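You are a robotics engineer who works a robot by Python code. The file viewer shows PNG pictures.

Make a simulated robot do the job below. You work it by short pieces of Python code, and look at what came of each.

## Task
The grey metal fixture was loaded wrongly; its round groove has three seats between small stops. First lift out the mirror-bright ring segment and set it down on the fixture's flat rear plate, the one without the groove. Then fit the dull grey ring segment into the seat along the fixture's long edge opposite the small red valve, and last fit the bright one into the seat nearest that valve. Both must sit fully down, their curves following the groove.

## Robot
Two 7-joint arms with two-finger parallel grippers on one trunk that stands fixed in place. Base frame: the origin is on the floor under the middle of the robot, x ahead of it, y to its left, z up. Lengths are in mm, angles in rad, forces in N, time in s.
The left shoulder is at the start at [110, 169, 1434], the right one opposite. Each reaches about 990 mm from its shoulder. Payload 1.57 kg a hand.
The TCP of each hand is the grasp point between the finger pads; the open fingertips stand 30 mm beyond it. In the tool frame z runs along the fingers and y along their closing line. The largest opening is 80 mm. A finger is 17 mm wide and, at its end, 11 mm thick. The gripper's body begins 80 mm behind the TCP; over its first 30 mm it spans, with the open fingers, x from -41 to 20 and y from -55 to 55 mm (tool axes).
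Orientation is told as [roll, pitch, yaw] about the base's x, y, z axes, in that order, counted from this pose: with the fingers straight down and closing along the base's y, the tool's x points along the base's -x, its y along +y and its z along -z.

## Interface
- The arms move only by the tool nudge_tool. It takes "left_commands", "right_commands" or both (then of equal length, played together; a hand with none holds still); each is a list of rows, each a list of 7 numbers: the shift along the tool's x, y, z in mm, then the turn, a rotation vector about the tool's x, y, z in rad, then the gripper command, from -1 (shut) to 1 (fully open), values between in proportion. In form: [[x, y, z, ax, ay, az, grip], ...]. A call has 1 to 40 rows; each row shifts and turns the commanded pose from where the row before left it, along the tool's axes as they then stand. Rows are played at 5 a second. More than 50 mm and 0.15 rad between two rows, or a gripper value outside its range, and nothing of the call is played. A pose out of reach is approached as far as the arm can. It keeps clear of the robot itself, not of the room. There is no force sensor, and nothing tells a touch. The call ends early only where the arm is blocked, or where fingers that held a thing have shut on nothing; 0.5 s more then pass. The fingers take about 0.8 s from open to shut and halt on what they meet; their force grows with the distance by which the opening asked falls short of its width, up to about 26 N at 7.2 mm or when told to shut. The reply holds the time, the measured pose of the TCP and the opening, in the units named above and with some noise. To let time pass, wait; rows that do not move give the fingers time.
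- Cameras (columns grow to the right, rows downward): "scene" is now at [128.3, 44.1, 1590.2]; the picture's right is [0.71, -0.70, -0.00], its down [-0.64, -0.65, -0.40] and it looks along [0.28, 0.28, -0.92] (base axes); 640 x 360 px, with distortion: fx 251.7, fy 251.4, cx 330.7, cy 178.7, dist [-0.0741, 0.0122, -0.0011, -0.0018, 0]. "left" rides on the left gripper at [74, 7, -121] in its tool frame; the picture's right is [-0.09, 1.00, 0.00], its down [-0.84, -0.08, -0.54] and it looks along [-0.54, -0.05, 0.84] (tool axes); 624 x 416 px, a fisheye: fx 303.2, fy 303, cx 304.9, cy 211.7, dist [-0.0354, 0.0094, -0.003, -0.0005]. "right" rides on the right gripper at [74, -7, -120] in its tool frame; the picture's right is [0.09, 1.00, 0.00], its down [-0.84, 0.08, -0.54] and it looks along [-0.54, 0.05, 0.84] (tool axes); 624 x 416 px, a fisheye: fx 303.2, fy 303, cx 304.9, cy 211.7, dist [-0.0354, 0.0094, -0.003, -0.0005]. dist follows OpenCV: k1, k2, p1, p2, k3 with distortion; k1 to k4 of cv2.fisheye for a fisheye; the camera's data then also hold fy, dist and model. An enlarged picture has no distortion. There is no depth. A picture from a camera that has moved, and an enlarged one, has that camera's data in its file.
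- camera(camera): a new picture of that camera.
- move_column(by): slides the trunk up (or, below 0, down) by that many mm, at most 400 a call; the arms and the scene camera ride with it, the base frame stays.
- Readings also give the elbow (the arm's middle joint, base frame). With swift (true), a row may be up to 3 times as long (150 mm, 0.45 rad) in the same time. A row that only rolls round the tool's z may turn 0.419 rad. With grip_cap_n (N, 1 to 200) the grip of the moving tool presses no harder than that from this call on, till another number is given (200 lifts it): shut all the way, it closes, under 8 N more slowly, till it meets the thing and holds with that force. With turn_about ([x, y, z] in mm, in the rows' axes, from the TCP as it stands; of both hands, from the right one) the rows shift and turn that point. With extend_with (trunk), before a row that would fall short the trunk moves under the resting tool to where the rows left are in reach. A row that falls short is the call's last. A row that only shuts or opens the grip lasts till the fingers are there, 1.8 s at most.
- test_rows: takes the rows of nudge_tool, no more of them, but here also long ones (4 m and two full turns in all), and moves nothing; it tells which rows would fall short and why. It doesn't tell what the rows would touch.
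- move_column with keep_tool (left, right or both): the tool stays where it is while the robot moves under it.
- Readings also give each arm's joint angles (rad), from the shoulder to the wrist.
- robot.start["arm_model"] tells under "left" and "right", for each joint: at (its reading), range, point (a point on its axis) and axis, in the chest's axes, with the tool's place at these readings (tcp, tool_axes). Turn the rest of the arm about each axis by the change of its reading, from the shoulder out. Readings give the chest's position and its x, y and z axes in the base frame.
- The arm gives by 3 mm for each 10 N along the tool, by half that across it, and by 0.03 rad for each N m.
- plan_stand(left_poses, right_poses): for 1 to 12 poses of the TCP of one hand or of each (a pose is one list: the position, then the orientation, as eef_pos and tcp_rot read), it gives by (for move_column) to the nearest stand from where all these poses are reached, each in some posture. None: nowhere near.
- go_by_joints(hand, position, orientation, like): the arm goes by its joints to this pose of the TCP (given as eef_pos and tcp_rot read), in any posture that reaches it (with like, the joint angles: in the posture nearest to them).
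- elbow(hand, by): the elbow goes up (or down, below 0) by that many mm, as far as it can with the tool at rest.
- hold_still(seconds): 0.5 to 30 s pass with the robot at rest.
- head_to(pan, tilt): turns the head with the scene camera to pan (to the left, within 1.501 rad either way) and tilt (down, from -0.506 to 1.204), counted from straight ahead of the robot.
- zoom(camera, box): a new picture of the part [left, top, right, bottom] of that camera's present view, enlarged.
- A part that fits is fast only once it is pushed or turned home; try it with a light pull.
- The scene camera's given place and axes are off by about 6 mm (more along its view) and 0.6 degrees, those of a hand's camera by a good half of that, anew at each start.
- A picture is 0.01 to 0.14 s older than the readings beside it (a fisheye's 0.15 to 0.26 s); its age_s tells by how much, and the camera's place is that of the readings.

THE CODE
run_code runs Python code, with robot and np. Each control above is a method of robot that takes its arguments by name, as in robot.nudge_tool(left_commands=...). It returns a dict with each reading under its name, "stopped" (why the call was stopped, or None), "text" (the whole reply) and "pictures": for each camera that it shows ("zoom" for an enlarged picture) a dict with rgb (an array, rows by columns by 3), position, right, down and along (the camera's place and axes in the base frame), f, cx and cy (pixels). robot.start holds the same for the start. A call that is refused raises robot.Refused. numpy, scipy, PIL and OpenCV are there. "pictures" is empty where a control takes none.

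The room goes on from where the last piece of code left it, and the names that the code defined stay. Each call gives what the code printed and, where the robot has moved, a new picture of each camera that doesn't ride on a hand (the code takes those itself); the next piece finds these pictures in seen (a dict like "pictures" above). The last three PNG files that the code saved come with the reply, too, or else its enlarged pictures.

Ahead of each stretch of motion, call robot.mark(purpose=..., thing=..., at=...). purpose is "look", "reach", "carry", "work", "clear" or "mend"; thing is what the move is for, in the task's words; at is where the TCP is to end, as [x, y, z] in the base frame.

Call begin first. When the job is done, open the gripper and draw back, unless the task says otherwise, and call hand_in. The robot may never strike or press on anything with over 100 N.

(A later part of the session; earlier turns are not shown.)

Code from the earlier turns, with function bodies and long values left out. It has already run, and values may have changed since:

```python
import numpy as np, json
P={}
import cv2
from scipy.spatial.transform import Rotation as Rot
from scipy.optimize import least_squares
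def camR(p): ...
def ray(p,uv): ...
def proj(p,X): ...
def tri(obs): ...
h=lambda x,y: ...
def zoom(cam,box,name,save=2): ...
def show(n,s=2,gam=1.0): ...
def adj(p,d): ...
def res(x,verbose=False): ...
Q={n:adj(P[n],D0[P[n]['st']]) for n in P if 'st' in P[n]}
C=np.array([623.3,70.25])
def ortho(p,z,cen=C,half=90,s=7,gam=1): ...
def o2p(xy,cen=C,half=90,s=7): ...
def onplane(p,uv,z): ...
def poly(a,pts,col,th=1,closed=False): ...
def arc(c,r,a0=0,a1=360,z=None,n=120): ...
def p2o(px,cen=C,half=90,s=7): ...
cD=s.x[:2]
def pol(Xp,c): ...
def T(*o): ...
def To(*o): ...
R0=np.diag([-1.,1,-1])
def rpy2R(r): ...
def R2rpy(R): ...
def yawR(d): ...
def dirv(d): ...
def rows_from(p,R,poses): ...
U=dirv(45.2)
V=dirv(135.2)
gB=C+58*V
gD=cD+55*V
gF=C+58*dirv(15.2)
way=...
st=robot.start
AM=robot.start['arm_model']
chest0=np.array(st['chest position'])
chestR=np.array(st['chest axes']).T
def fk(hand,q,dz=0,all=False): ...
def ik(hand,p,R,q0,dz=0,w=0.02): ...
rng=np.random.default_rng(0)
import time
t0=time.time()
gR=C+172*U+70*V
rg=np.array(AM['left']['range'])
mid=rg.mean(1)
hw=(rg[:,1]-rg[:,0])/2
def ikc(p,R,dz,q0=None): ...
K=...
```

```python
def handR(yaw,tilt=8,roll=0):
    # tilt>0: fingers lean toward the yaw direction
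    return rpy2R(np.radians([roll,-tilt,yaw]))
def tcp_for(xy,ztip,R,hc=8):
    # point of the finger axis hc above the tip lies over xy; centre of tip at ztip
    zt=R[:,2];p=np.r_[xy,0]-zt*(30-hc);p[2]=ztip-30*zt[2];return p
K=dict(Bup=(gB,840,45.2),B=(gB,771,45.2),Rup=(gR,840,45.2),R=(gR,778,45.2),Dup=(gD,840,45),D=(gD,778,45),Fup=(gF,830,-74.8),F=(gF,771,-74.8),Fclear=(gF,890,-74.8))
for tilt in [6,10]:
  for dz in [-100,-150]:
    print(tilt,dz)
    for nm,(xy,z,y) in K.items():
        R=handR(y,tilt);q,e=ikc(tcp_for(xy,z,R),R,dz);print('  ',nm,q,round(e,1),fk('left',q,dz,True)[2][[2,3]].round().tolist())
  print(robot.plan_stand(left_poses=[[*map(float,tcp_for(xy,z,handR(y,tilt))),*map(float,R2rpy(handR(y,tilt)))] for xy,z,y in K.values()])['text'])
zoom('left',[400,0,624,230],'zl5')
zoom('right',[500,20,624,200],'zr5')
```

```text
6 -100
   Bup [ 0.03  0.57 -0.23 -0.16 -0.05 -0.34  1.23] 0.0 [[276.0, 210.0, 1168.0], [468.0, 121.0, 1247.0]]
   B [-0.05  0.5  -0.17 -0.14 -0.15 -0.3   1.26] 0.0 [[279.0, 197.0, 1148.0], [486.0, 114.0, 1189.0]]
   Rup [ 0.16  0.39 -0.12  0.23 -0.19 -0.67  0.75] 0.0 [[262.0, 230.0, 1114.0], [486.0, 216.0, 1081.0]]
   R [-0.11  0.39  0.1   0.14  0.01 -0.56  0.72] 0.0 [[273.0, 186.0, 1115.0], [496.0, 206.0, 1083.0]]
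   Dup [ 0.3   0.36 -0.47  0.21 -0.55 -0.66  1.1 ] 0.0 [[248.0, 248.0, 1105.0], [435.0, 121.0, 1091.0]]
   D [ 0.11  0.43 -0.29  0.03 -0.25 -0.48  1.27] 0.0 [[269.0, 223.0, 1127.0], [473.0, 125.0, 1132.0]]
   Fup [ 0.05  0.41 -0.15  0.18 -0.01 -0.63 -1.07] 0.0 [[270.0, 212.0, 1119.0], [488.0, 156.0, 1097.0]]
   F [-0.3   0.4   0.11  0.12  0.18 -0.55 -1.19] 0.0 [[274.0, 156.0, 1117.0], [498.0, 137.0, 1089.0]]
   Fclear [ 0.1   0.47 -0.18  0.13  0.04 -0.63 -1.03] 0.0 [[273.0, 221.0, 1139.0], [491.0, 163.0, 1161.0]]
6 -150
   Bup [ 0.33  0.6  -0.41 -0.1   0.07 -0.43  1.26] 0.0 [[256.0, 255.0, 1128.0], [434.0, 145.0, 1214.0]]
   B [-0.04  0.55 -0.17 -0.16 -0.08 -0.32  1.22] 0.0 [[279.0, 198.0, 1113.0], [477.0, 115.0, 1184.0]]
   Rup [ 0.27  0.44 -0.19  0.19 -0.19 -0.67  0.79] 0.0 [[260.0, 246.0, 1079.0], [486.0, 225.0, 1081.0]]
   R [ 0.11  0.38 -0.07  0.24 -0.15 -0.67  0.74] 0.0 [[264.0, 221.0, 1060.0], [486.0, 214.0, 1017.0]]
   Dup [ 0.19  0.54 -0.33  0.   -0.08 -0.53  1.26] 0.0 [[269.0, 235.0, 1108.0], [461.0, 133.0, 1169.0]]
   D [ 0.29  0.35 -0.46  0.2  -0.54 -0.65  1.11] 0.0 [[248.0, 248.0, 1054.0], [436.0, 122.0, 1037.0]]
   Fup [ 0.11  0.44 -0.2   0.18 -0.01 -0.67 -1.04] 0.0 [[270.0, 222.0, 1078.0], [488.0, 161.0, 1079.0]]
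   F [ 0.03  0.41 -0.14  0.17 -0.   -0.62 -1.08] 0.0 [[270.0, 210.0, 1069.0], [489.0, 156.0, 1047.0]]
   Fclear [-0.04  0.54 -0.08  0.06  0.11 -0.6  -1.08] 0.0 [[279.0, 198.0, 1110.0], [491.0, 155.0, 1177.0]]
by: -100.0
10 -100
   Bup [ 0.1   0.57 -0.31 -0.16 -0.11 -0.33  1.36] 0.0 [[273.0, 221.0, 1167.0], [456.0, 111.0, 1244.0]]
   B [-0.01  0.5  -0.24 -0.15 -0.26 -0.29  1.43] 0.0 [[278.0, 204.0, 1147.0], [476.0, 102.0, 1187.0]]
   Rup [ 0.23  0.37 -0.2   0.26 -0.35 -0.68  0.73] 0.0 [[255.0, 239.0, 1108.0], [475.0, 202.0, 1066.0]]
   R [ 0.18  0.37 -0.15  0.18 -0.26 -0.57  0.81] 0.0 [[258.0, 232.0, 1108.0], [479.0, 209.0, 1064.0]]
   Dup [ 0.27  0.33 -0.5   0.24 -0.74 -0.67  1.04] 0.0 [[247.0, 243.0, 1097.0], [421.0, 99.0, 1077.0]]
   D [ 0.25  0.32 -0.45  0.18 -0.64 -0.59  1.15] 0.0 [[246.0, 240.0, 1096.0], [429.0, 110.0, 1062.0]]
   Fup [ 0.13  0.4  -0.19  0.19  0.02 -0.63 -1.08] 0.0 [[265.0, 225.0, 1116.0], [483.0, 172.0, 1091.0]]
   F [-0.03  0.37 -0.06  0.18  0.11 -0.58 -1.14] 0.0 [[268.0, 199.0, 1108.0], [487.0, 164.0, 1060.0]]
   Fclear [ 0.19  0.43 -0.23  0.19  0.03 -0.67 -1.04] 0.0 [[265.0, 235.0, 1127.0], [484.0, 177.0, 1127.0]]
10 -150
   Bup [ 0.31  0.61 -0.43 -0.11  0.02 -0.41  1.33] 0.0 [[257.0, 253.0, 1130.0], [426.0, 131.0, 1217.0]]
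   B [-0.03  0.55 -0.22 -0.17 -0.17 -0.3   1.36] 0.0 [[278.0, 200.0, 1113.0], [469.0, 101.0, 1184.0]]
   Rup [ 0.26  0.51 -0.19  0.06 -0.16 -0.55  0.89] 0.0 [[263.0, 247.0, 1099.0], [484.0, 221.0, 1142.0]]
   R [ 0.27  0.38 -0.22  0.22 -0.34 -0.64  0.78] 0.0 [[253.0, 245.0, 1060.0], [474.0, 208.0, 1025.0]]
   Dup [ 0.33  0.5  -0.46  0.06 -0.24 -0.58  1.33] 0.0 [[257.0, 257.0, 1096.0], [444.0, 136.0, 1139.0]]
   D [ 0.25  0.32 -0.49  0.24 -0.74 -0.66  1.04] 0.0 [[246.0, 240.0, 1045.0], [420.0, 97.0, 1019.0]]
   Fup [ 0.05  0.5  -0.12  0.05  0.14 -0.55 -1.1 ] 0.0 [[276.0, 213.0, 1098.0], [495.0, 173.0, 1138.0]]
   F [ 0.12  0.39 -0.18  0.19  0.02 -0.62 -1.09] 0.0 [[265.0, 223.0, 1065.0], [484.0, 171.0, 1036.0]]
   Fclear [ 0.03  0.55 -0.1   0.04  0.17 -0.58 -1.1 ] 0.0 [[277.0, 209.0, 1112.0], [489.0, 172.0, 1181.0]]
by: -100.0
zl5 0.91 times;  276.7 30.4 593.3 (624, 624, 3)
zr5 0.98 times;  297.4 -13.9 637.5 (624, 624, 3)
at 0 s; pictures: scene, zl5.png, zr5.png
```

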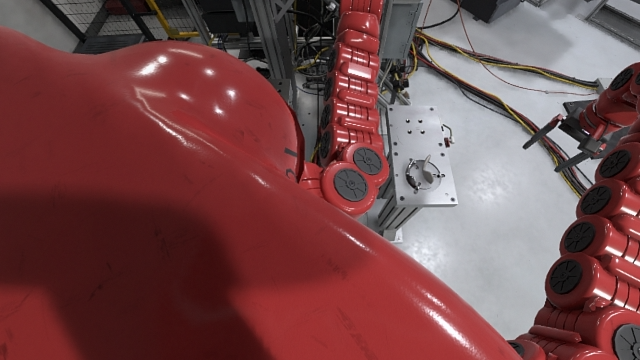

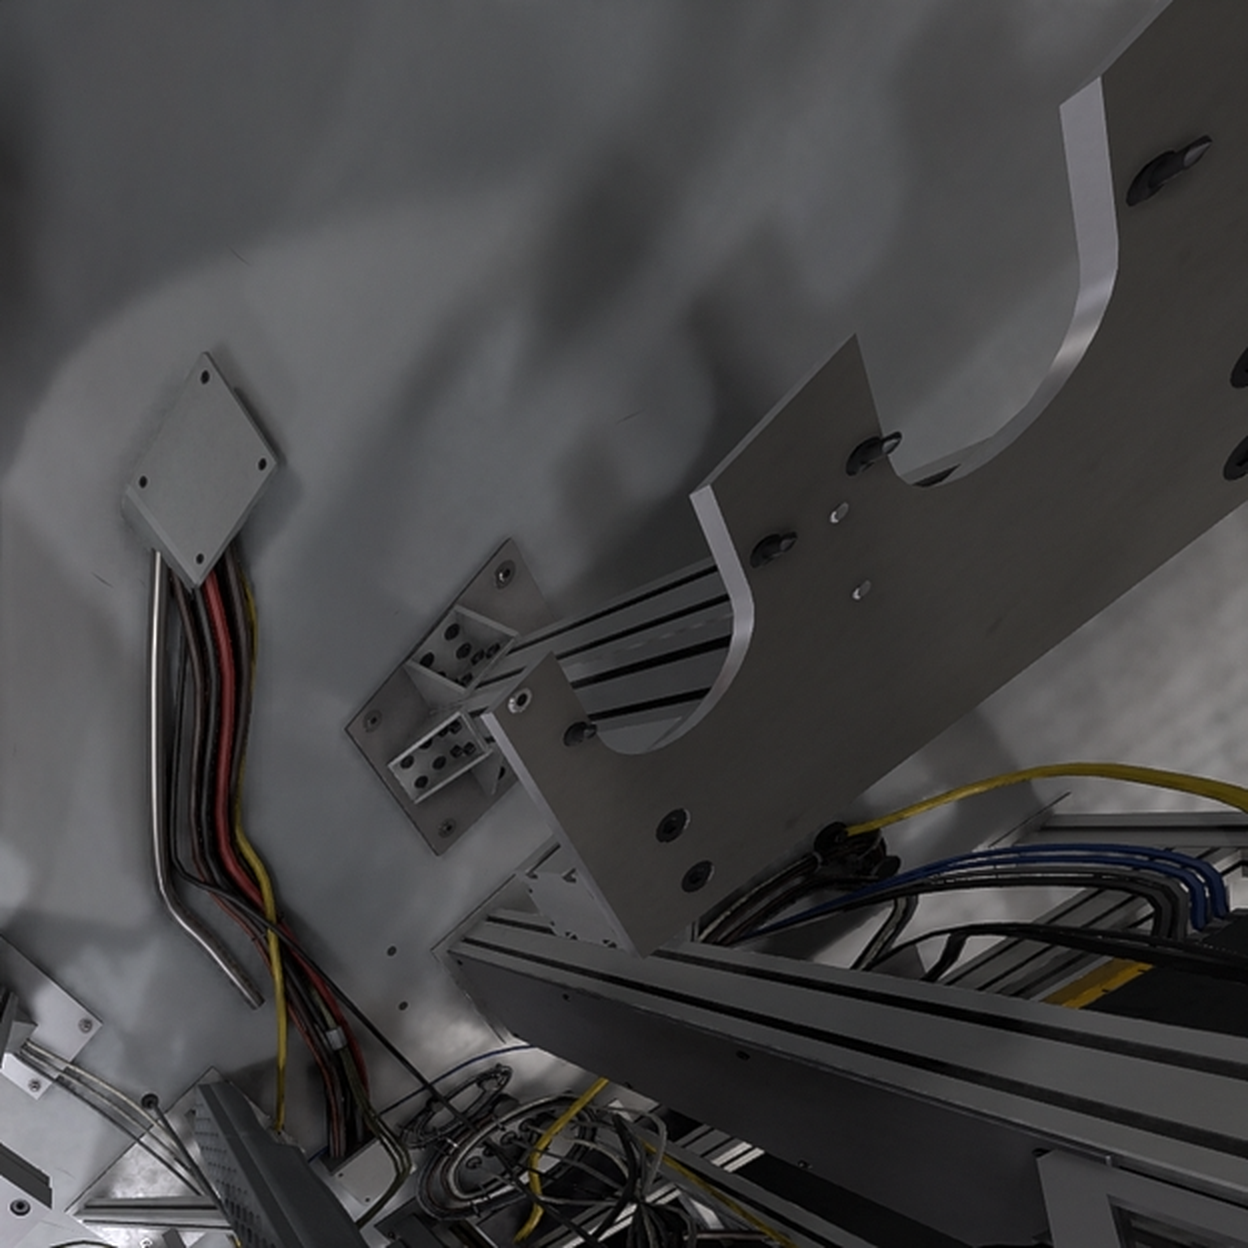

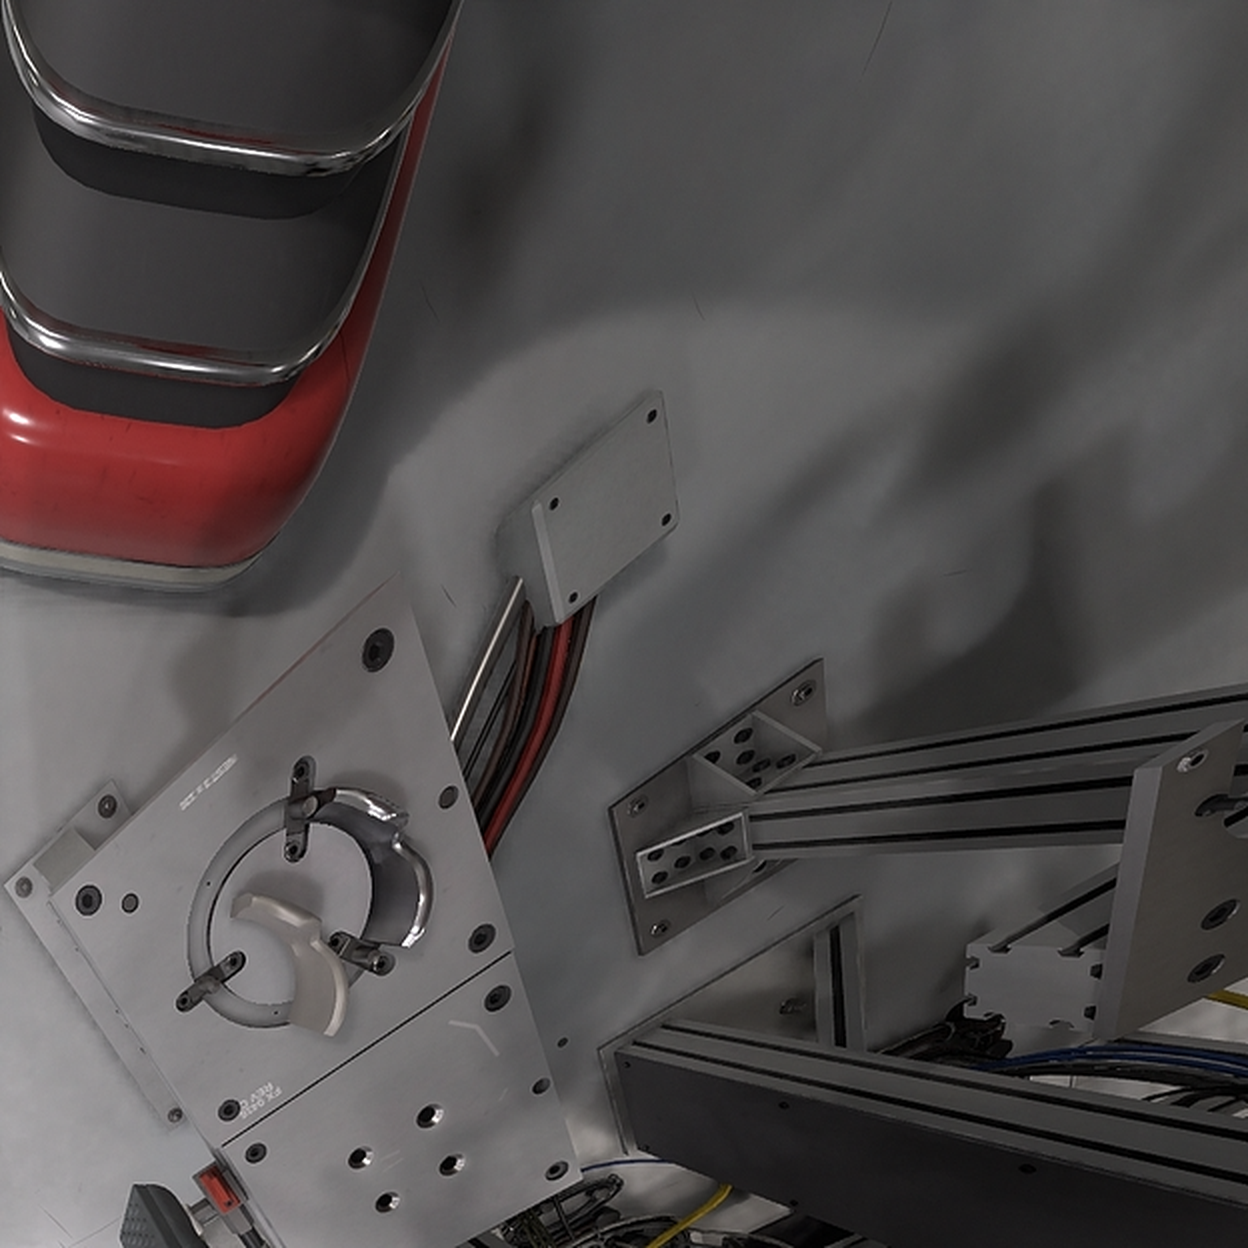

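```python
for nm,a,b in [('rack screw',(519,700),(1190,760)),('rack corner',(652,957),(1117,1040)),('rack s2',(697,877),(1206,968)),('post screw',(743,1055),(1027,1168))]:
    print(nm,*tri([('zl5',h(*a)),('zr5',h(*b))]))
pL=np.array(st['left_eef_pos']);RL=rpy2R(st['left_tcp_rot'])
def slerp(Ra,Rb,s):return Ra@Rot.from_rotvec(s*Rot.from_matrix(Ra.T@Rb).as_rotvec()).as_matrix()
RB=handR(45.2,6)
for z in [850,950]:
    tgt=tcp_for(gB,z,RB);print(tgt)
    n=12;ss=(1-np.cos(np.pi*np.arange(1,n+1)/n))/2
    rows=rows_from(pL,RL,[(pL+(tgt-pL)*s,slerp(RL,RB,s),1-1.1*s) for s in ss])
    print(robot.test_rows(left_commands=rows)['text'])
    q=np.array(AM['left']['at'])
    for s in ss:
        q,e=ik('left',pL+(tgt-pL)*s,slerp(RL,RB,s),q,0,w=1);print(q,round(e,1))
for r in [[0,0,20,0,0,0,1],[0,0,5,0,0,0,1],[0,-20,0,0,0,0,1],[0,-20,20,0,0,0,1],[0,0,0,0,0,0,1]]:
    print(r,robot.test_rows(left_commands=[r])['text'])
```

```text
rack screw [471.42 710.06 665.98] [1.26 1.26]
rack corner [644.47 872.78 665.06] [1.8 1.8]
rack s2 [587.56 875.82 668.51] [1.95 1.95]
post screw [ 785.05 1118.62  561.78] [2.29 2.29]
[580.52 109.49 879.84]
left hand would fall short: row 1, 2, 3, 4, 5, 6, 7, 8, 9, 10, 11, 12 (row 1: joint 3, 6 at its end (1 is at the shoulder); short by 3.0 mm and 0.017 rad; another posture of the arm reaches the last pose; with extend_with the robot looks for a place from which the rows are in reach)
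[-0.46  0.41  0.63  0.14  0.34 -0.66 -0.62] 0.0
[-0.51  0.45  0.63  0.09  0.23 -0.62 -0.62] 0.0
[-0.57  0.48  0.63  0.05  0.14 -0.57 -0.55] 0.0
[-0.62  0.5   0.62  0.    0.07 -0.51 -0.43] 0.0
[-0.69  0.5   0.63 -0.03  0.06 -0.47 -0.28] 0.0
[-0.77  0.5   0.63 -0.05  0.08 -0.43 -0.11] 0.0
[-0.84  0.48  0.62 -0.07  0.11 -0.4   0.06] 0.0
[-0.89  0.47  0.6  -0.08  0.14 -0.37  0.23] 0.0
[-0.92  0.45  0.57 -0.08  0.17 -0.36  0.39] 0.0
[-0.95  0.44  0.55 -0.09  0.18 -0.35  0.52] 0.0
[-0.96  0.44  0.53 -0.08  0.19 -0.34  0.61] 0.0
[-0.96  0.43  0.52 -0.08  0.19 -0.34  0.64] 0.0
[580.52 109.49 979.84]
left hand would fall short: row 1, 2, 3, 4, 5, 6, 7, 8, 9, 10, 11, 12 (row 1: joint 3, 6 at its end (1 is at the shoulder); short by 3.0 mm and 0.017 rad; the last pose is in reach with the trunk moved by 50.0 mm; with extend_with the robot looks for a place from which the rows are in reach)
[-0.46  0.42  0.63  0.14  0.34 -0.66 -0.63] 0.0
[-0.51  0.46  0.63  0.09  0.21 -0.62 -0.62] 0.0
[-0.57  0.5   0.62  0.05  0.08 -0.57 -0.55] 0.0
[-0.63  0.54  0.62  0.   -0.03 -0.52 -0.42] 0.0
[-0.7   0.56  0.62 -0.03 -0.11 -0.48 -0.24] 0.0
[-0.78  0.58  0.63 -0.06 -0.17 -0.45 -0.04] 0.0
[-0.86  0.59  0.63 -0.08 -0.2  -0.42  0.16] 0.0
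[-0.93  0.59  0.62 -0.09 -0.22 -0.41  0.35] 0.0
[-0.98  0.58  0.61 -0.09 -0.23 -0.39  0.52] 0.0
[-1.02  0.58  0.59 -0.1  -0.23 -0.39  0.65] 0.0
[-1.04  0.58  0.58 -0.1  -0.22 -0.38  0.73] 0.0
[-1.04  0.57  0.58 -0.1  -0.22 -0.38  0.75] 0.0
[0, 0, 20, 0, 0, 0, 1] every row is in reach
[0, 0, 5, 0, 0, 0, 1] every row is in reach
[0, -20, 0, 0, 0, 0, 1] left hand would fall short: row 1 (row 1: joint 3, 6 at its end (1 is at the shoulder); short by 19.0 mm and 0.0 rad; the last pose is in reach with the trunk moved by 50.0 mm; with extend_with the robot looks for a place from which the rows are in reach)
[0, -20, 20, 0, 0, 0, 1] left hand would fall short: row 1 (row 1: joint 3, 6 at its end (1 is at the shoulder); short by 26.0 mm and 0.0 rad; the last pose is in reach with the trunk moved by 50.0 mm; with extend_with the robot looks for a place from which the rows are in reach)
[0, 0, 0, 0, 0, 0, 1] every row is in reach
at 0 s; pictures: scene
```

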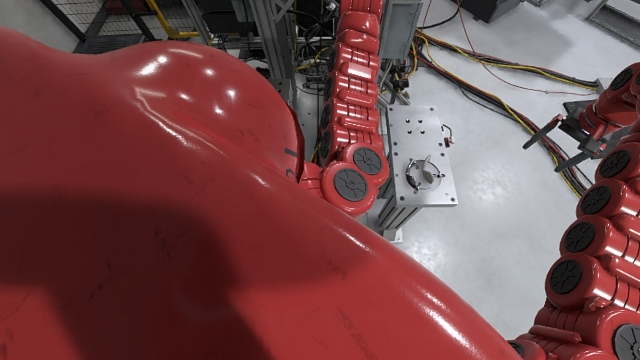

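```python
def pose6(p,R):return [*map(float,p),*map(float,R2rpy(R))]
for nm,xy,y in [('B',gB,45.2),('D',gD,45.2),('R',gR,45.2),('F',gF,-74.8)]:
    o=[]
    for z in [800,830,860,880,900,920,940,950,970,1000]:
        R=handR(y,6);o.append((z,robot.plan_stand(left_poses=[pose6(tcp_for(xy,z,R),R)])['by']))
    print(nm,o)
```

```text
B [(800, 0.0), (830, 0.0), (860, 0.0), (880, 0.0), (900, 0.0), (920, 0.0), (940, 0.0), (950, 100.0), (970, 100.0), (1000, 100.0)]
D [(800, -100.0), (830, -100.0), (860, 0.0), (880, 0.0), (900, 0.0), (920, 0.0), (940, 0.0), (950, 0.0), (970, 0.0), (1000, 100.0)]
R [(800, -200.0), (830, -200.0), (860, -100.0), (880, -100.0), (900, -100.0), (920, -100.0), (940, -100.0), (950, 0.0), (970, 0.0), (1000, 0.0)]
F [(800, -200.0), (830, -200.0), (860, -100.0), (880, -100.0), (900, -100.0), (920, -100.0), (940, 0.0), (950, 0.0), (970, 0.0), (1000, 0.0)]
at 0 s; pictures: scene
```

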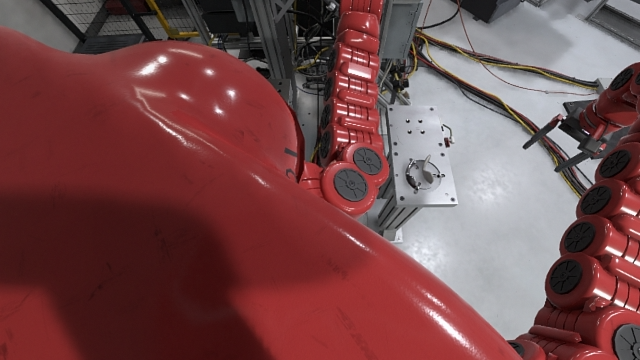

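```python
tgt=tcp_for(gB,940,RB)
q,e=ik('left',tgt,RB,np.array([-.35,.57,.05,-.18,-.15,-.32,1.1]),0,w=1);print(q,e,fk('left',q,0,True)[2])
LOG=[]
def rep(r):
    global last
    last=r;LOG.append(r)
    print(r['stopped'],r['time_s'],np.array(r['left_eef_pos']),np.degrees(r['left_tcp_rot']),r['left_opening'],r['left_joint angles'],r['chest position'])
robot.mark(purpose='reach',thing='mirror-bright ring segment',at=[float(v) for v in tcp_for(gB,771,RB)])
r=robot.go_by_joints(hand='left',position=[float(v) for v in tgt],orientation=[float(v) for v in R2rpy(RB)],like=[float(v) for v in q]);rep(r);print(r['text'])
def cam(c,name,save=2):
    p=robot.camera(camera=c)['pictures'][c];P[name]=p;p['cam']=c
    if save:show(name,save)
    return p
cam('left','l1');cam('right','r1');
```

```text
[-0.32  0.57  0.04 -0.19 -0.13 -0.3   1.11] 2.2993052968079912e-05 [[ 111.32  170.18 1433.29]
 [ 171.15  150.57 1254.5 ]
 [ 279.31  151.54 1270.06]
 [ 482.92  103.13 1356.95]
 [ 528.05   91.76 1323.15]
 [ 564.64   93.54 1183.66]
 [ 569.11   97.99 1123.99]]
None 5.4 [580.5 108.9 969.2] [ 0.29 -5.96 45.15] 80.3 [0.293, 0.201, -0.618, 0.382, -1.272, -0.689, 0.511] [4.1, -0.6, 1349.0]
time_s: 5.4
left_eef_pos: [580.5, 108.9, 969.2]
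left_tcp_rot: [0.005, -0.104, 0.788]
left_opening: 80.3
left_joint angles: [0.293, 0.201, -0.618, 0.382, -1.272, -0.689, 0.511]
left_elbow: [377.9, 40.9, 1168.2]
right_eef_pos: [701.4, -130.2, 1093.4]
right_tcp_rot: [0.004, 0.001, 0.001]
right_opening: 80.1
right_joint angles: [0.417, 0.531, -0.328, 0.113, 0.017, -0.681, 0.248]
right_elbow: [512.1, -174.9, 1317.9]
trunk travel left (down, up): [-748.0, 142.0]
chest position: [4.1, -0.6, 1349.0]
chest axes: [[1.0, 0.0, -0.0032], [0.0, 1.0, 0.0003], [0.0032, -0.0003, 1.0]]
head pan, tilt: [0.792, 1.161]
at 5 s; pictures: scene, l1.png, r1.png
```

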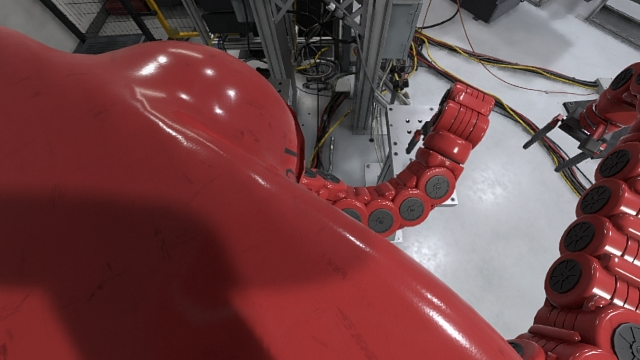

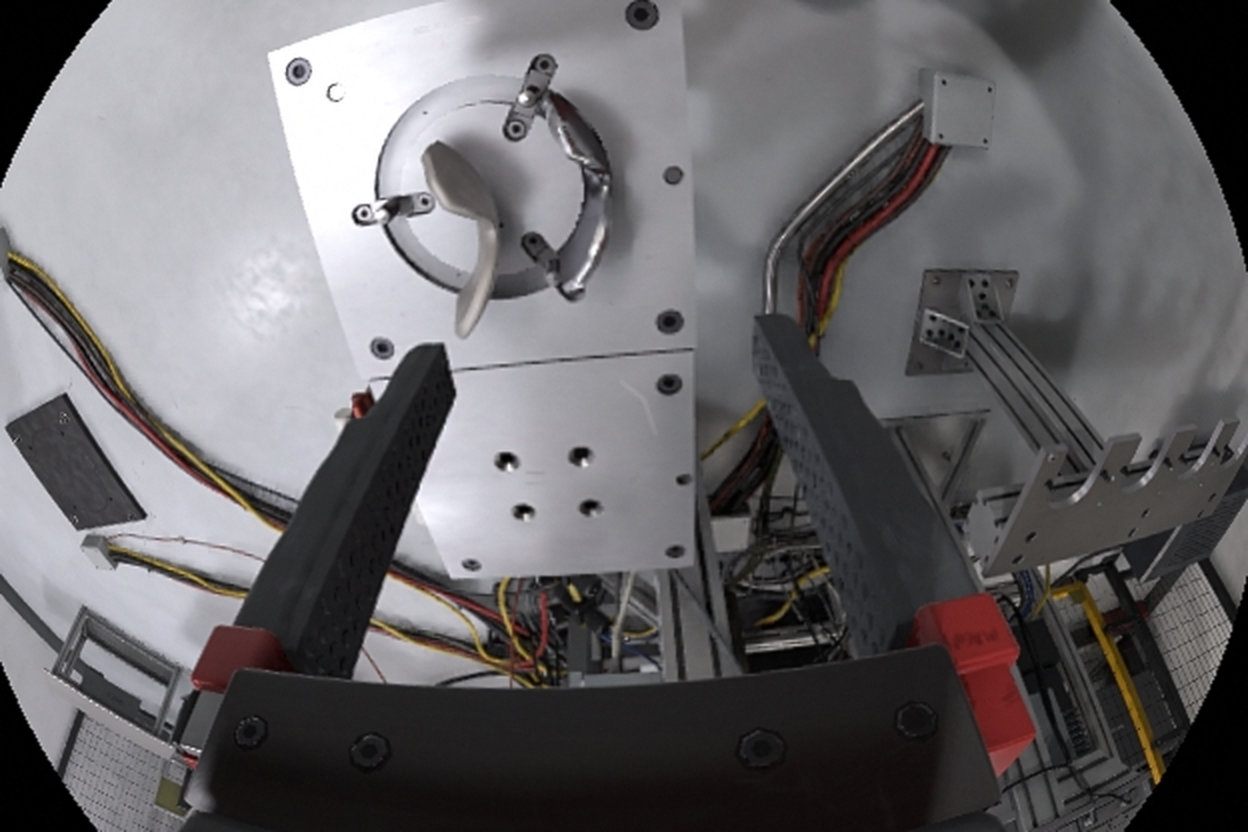

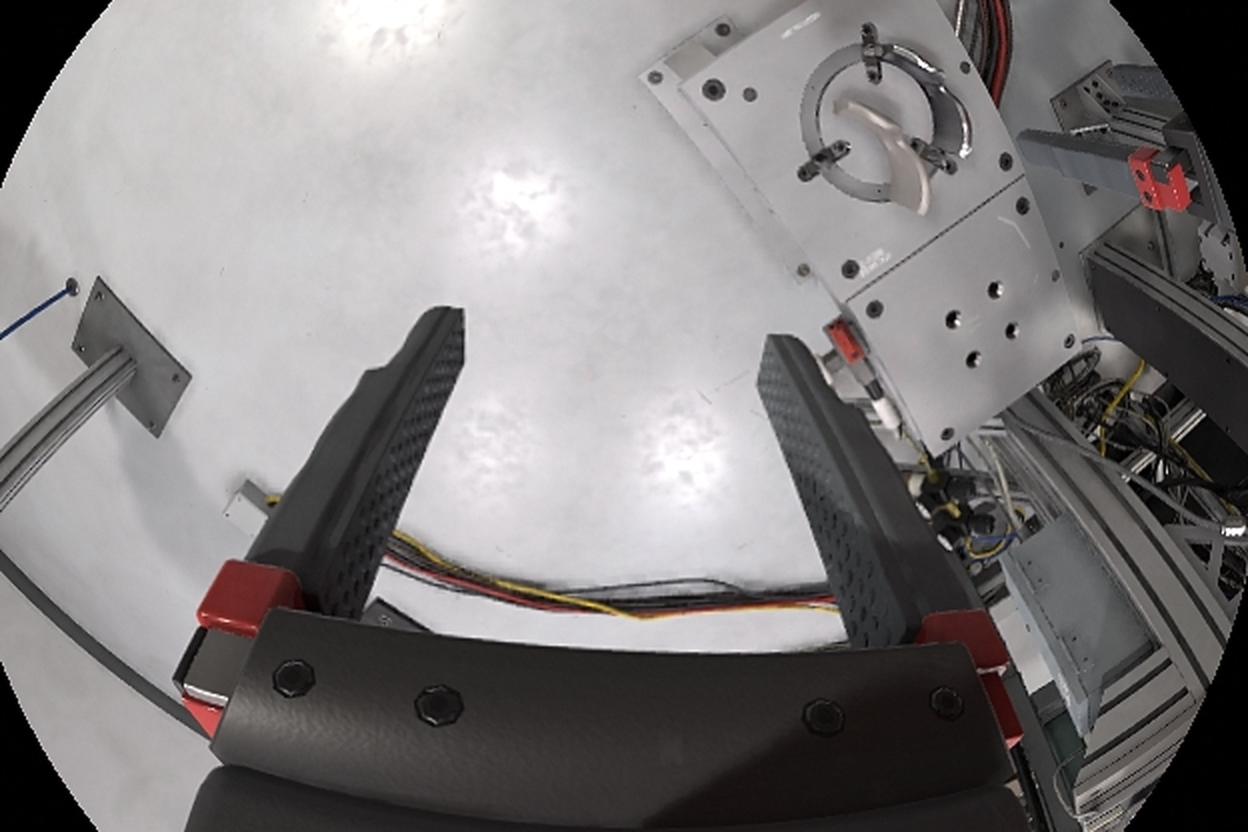

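```python
def cur(): return np.array(last['left_eef_pos']),rpy2R(last['left_tcp_rot'])
def plan(gR,t=6):
  return [('B',gB,771,45.2),('Bup',gB,810,45.2),('Rup',gR,810,45.2),('R',gR,778,45.2),('Rup2',gR,832,45.2),('Dup',gD,832,45),('D',gD,778,45),('Dup2',gD,808,45),('Bup2',gB,808,45.2),('B2',gB,771,45.2),('Bup3',gB,825,45.2),('Rup3',gR,832,45.2),('R2',gR,778,45.2),('Rup4',gR,835,45.2),('Fup',gF,815,-74.8),('F',gF,771,-74.8),('Fclear',gF,880,-74.8)]
for dz in [-60,-80,-100,-120]:
    pl=plan(gR)
    rows=rows_from(*cur(),[(tcp_for(xy,z-dz,handR(y,6)),handR(y,6),0) for n,xy,z,y in pl])
    print(dz,robot.test_rows(left_commands=rows)['text'])
zoom('left',[170,20,345,175],'zl10');P['zl10']['st']='L1'
zoom('left',[125,0,365,295],'zl11');P['zl11']['st']='L1'
zoom('left',[225,30,325,160],'zl12');P['zl12']['st']='L1'
RD={'L0':st,'L1':last}
```

```text
-60 every row is in reach
-80 every row is in reach
-100 every row is in reach
-120 every row is in reach
zl10 2.80 times;  847.5 490.6 712.4 (624, 624, 3)
zl11 1.50 times;  453.8 457.2 474.8 (624, 624, 3)
zl12 3.78 times;  1146.7 448.3 822.1 (624, 624, 3)
at 5 s; pictures: scene, zl10.png, zl11.png, zl12.png
```

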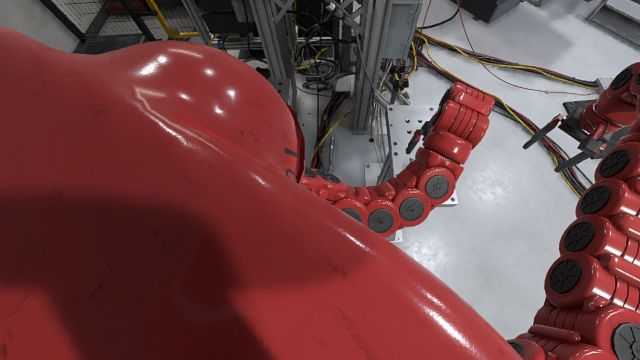

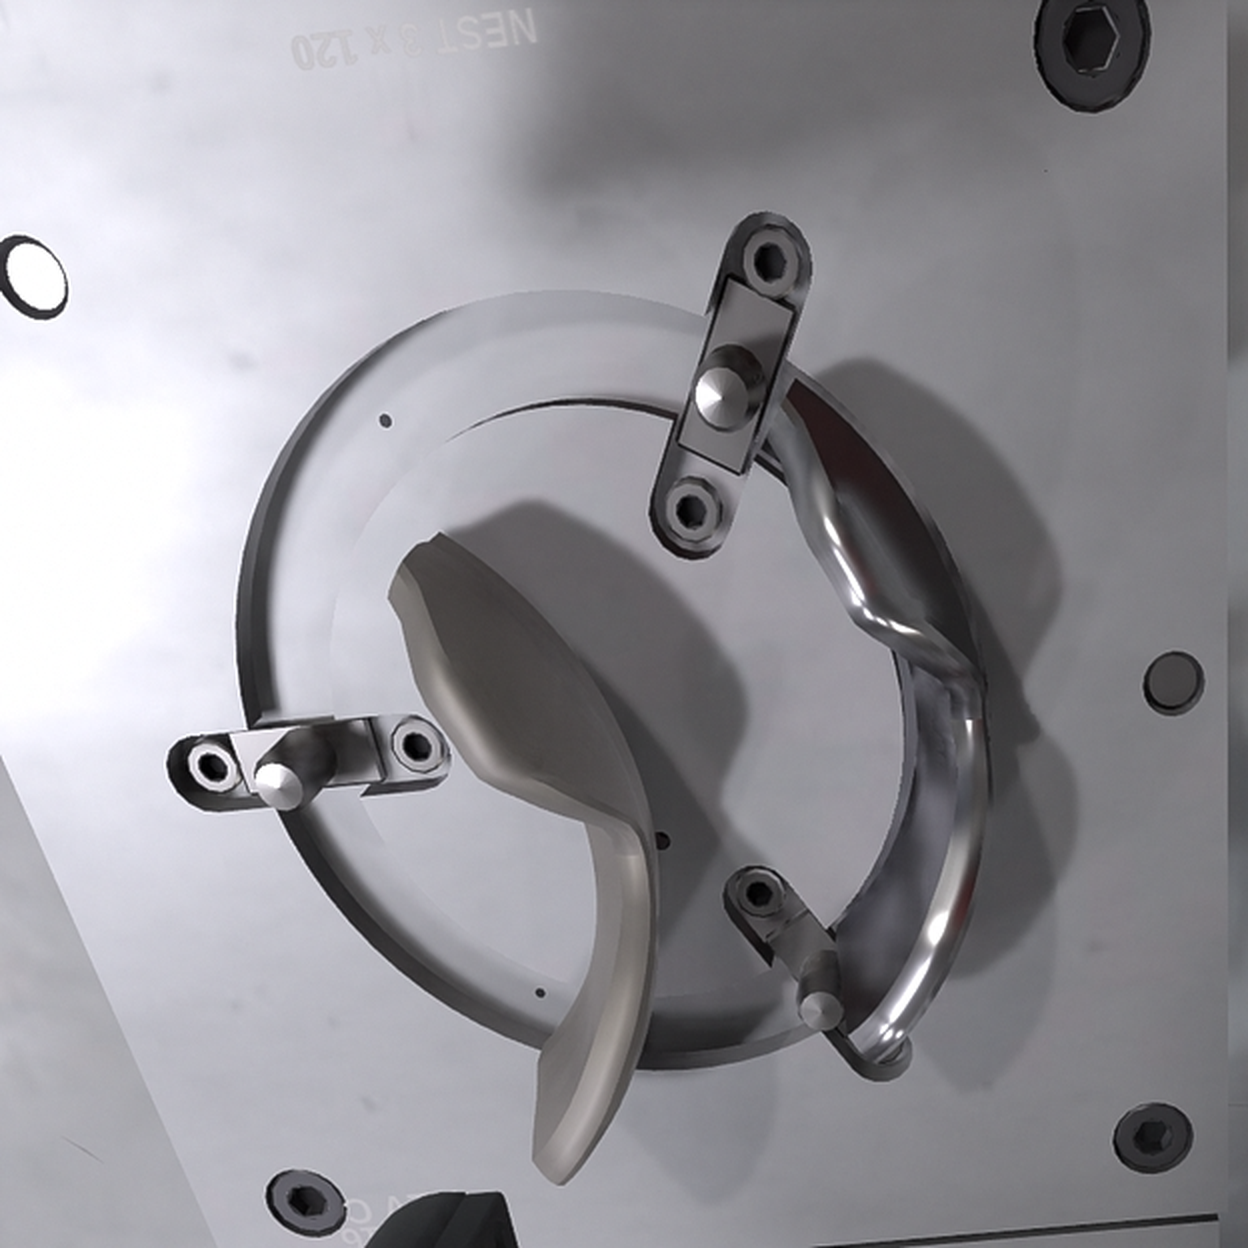

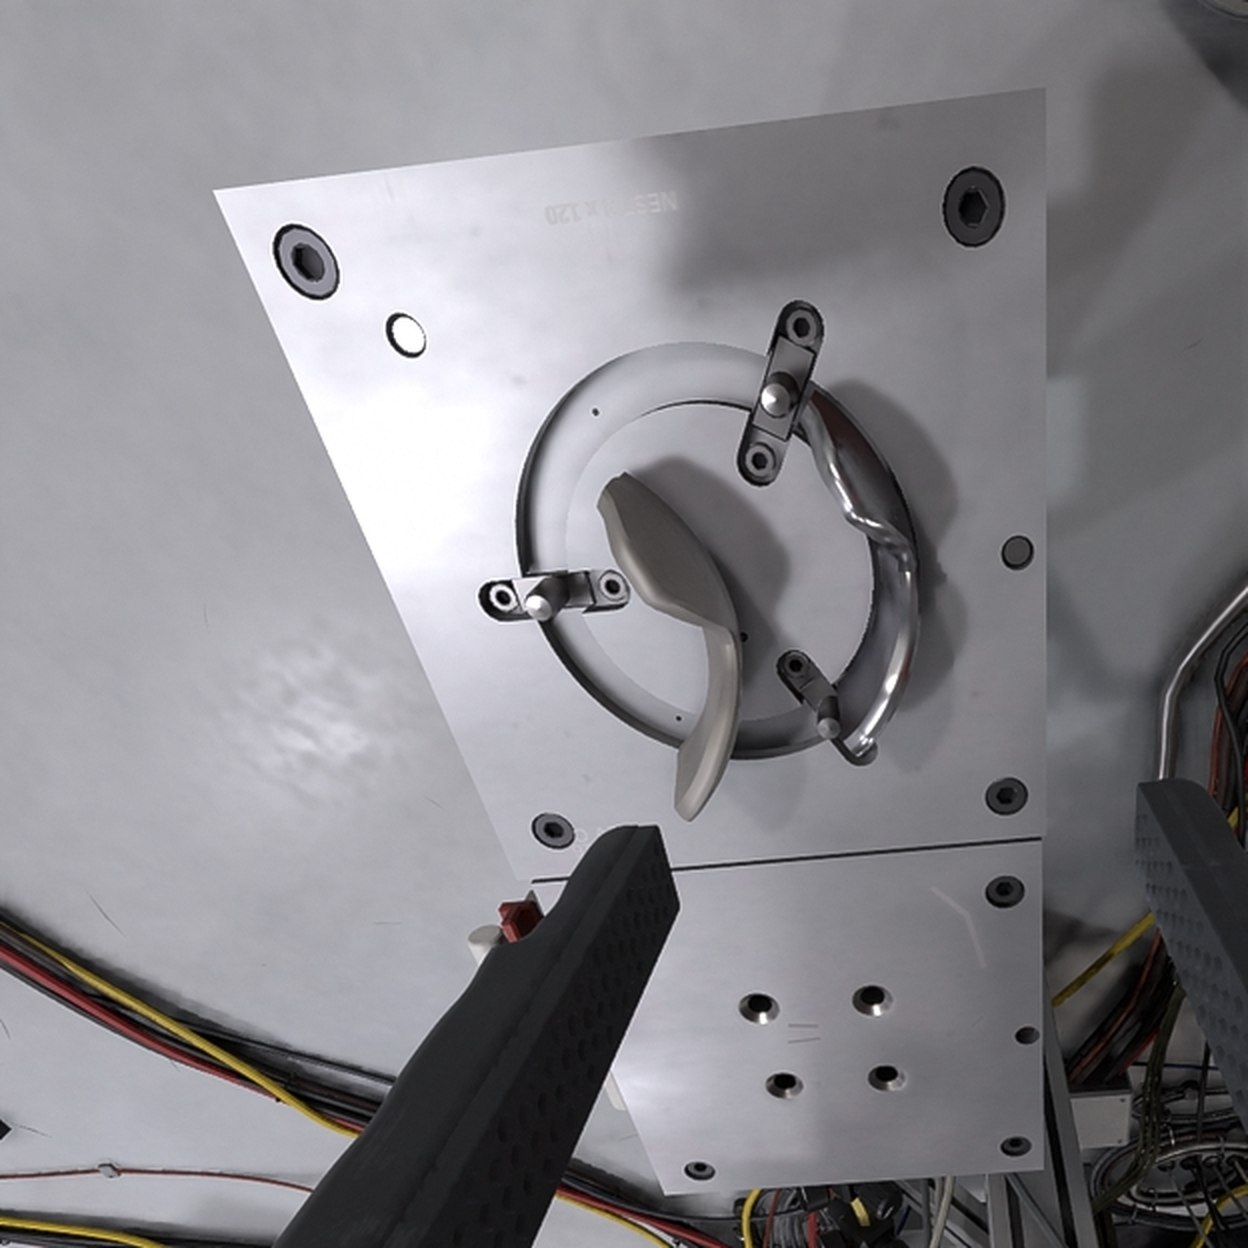

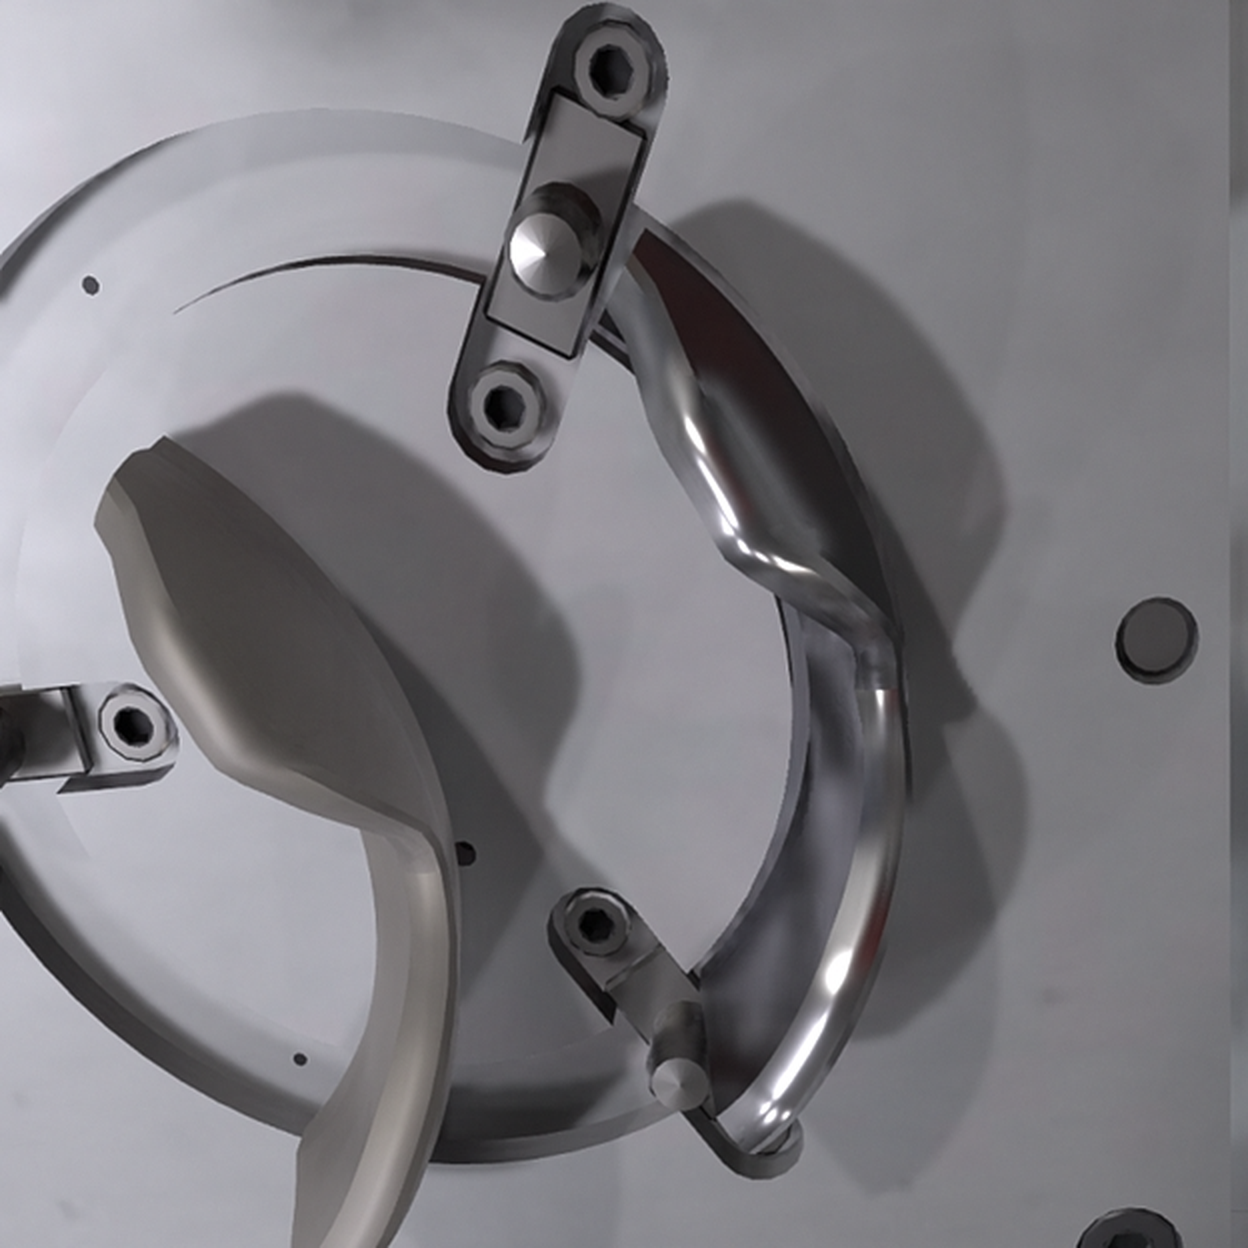

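```python
r=robot.move_column(by=-90);rep(r);RD['L2']=r
cam('left','l2');cam('right','r2');
zoom('left',[130,25,350,230],'zl20');P['zl20']['st']='L2'
```

```text
None 7.0 [580.  110.5 880.8] [ 0.29 -5.96 45.15] 80.3 [0.314, 0.199, -0.632, 0.377, -1.288, -0.686, 0.517] [4.5, -1.0, 1258.4]
zl20 2.11 times;  640.1 511.4 562.9 (624, 624, 3)
at 7 s; pictures: scene, l2.png, r2.png, zl20.png
```

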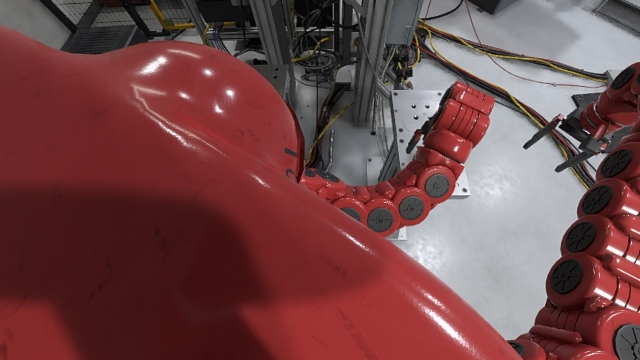

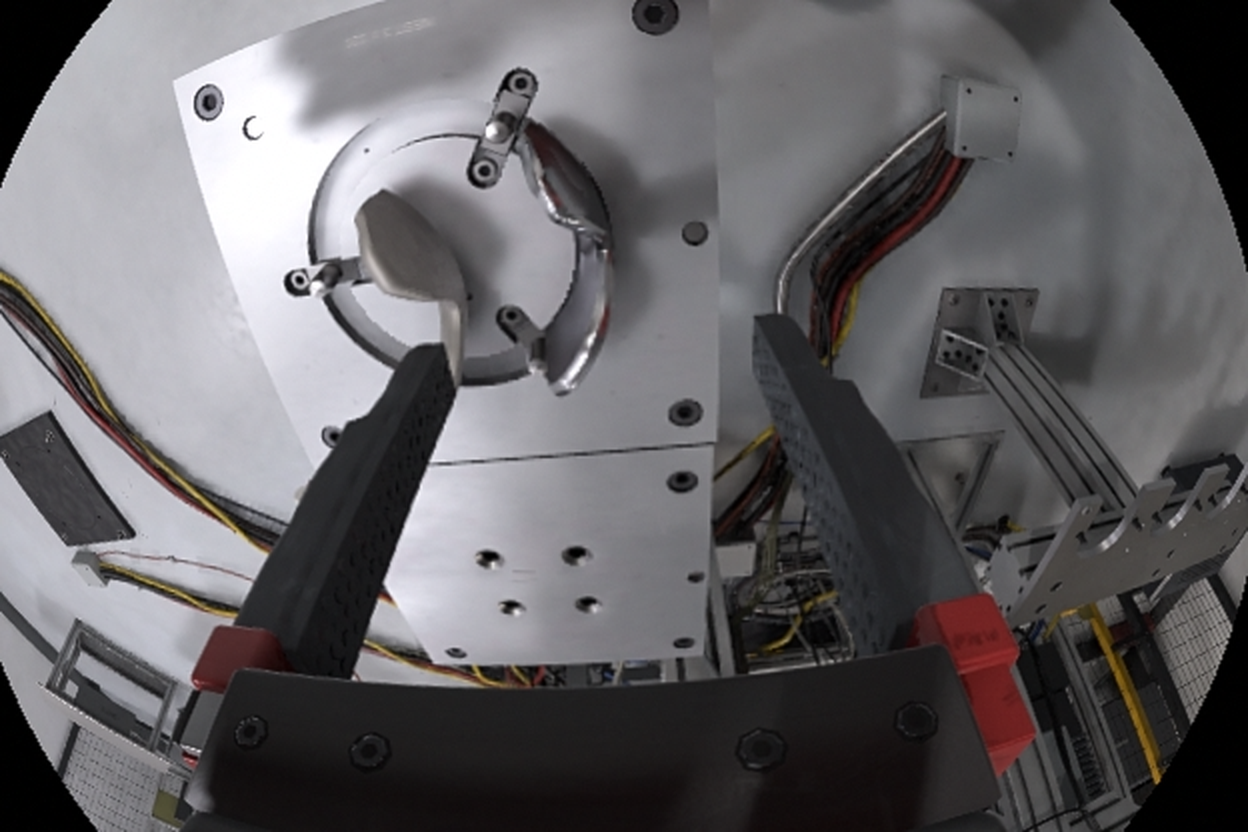

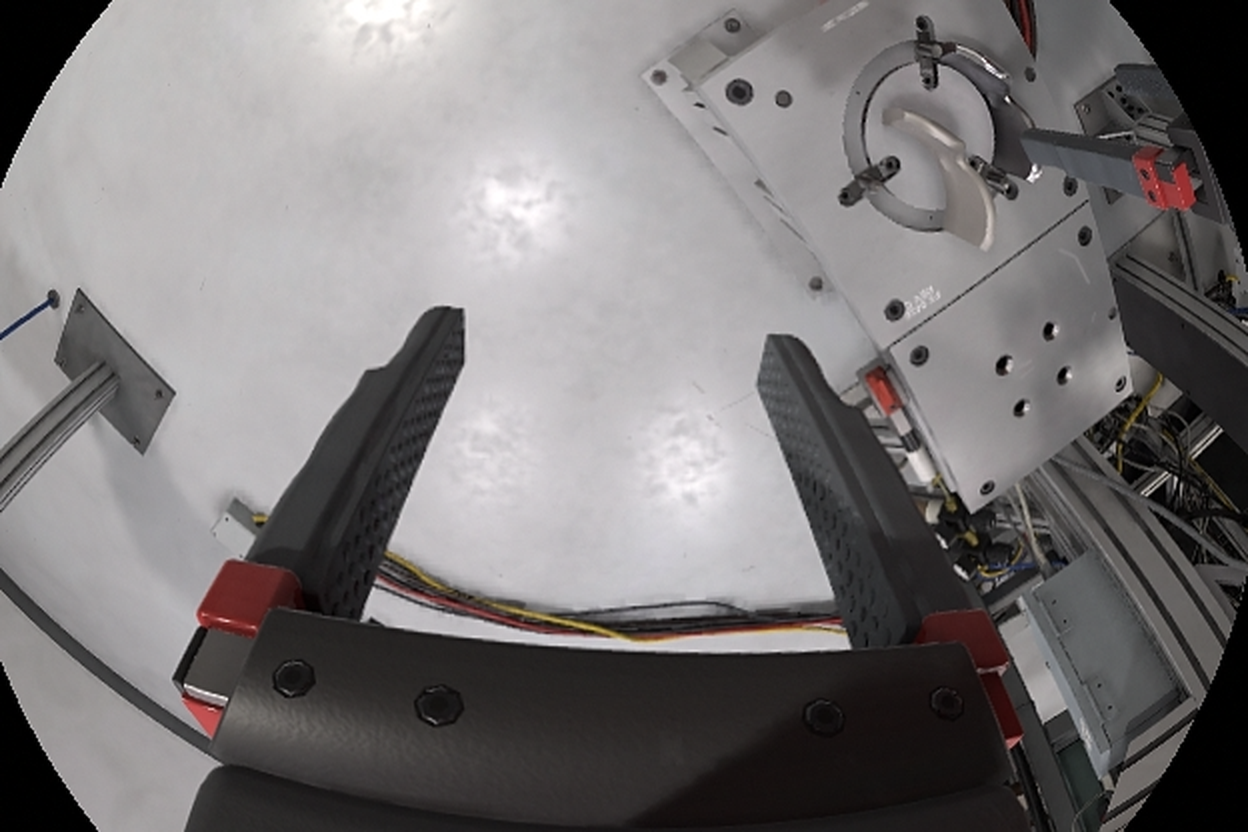

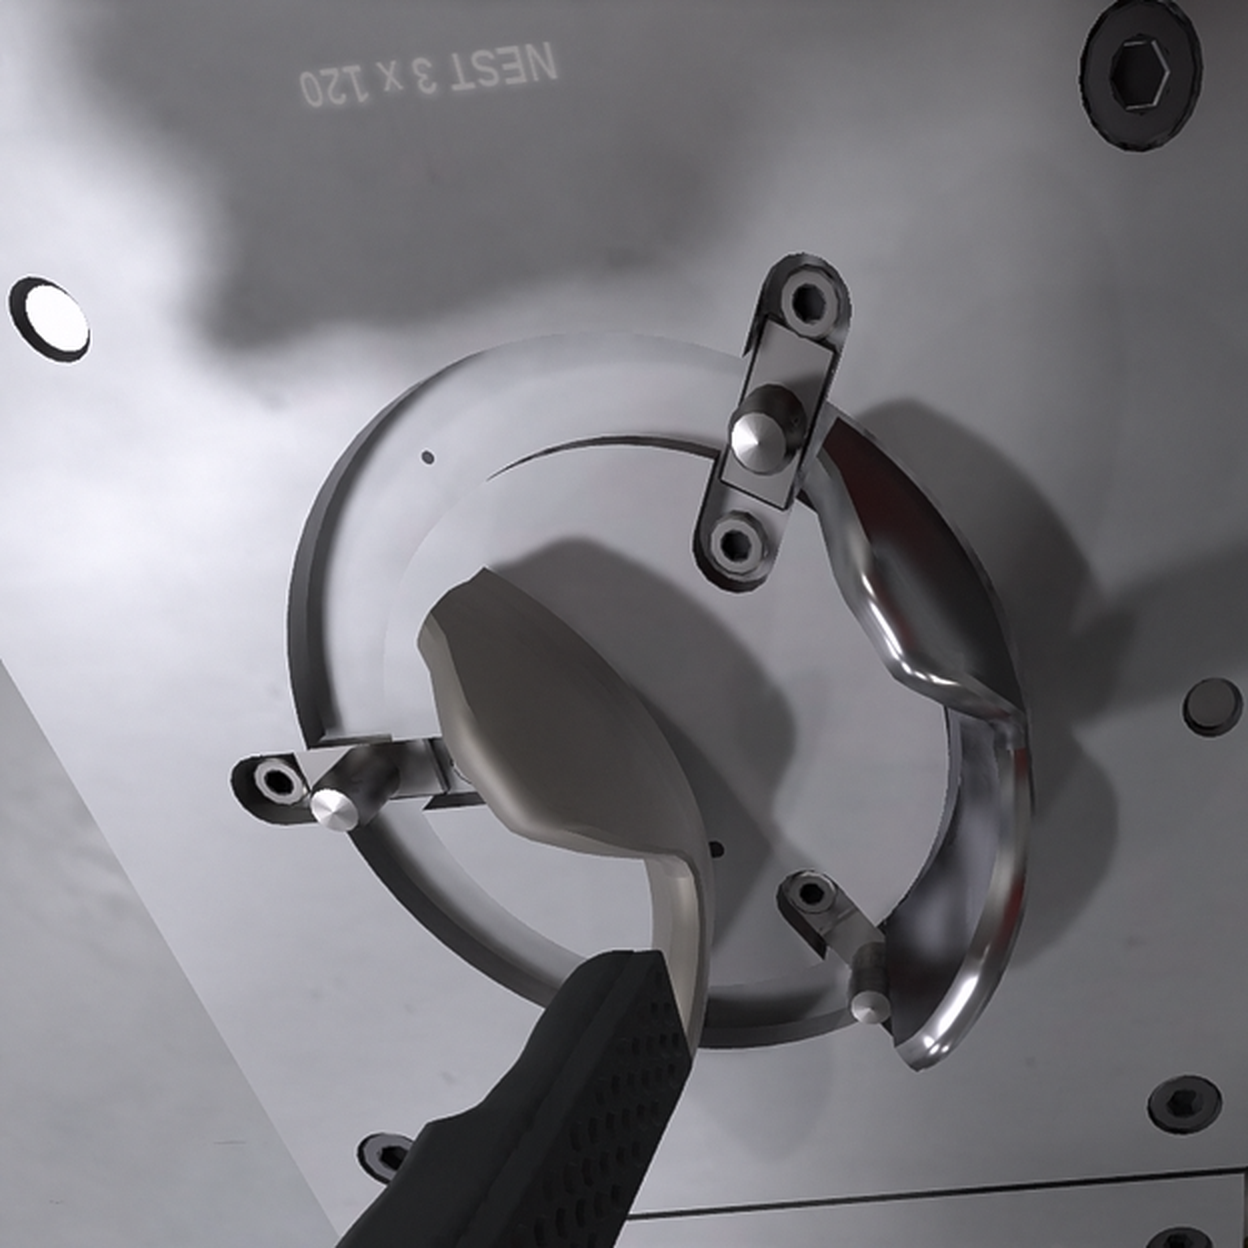

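```python
zoom('left',[190,100,420,280],'zl21');P['zl21']['st']='L2'
zoom('left',[225,45,345,205],'zl22');P['zl22']['st']='L2'
zoom('right',[415,5,550,135],'zr20',0);P['zr20']['st']='R2';show('zr20',2,.8)
for n in ['l2','zl20','zl21','zl22']:print(P[n]['position'],P[n]['along'].tolist())
```

```text
zl21 2.43 times;  735.9 311.5 374.0 (624, 624, 3)
zl22 3.33 times;  1009.2 390.7 646.4 (624, 624, 3)
zr20 1.88 times;  569.1 -223.2 746.9 (624, 624, 3)
[515.3  53.  992.6] [0.4713, 0.4107, -0.7805]
[515.3  53.  992.6] [0.4713, 0.4107, -0.7805]
[515.3  53.  992.6] [0.4713, 0.4107, -0.7805]
[515.3  53.  992.6] [0.4713, 0.4107, -0.7805]
at 7 s; pictures: zl21.png, zl22.png, zr20.png
```

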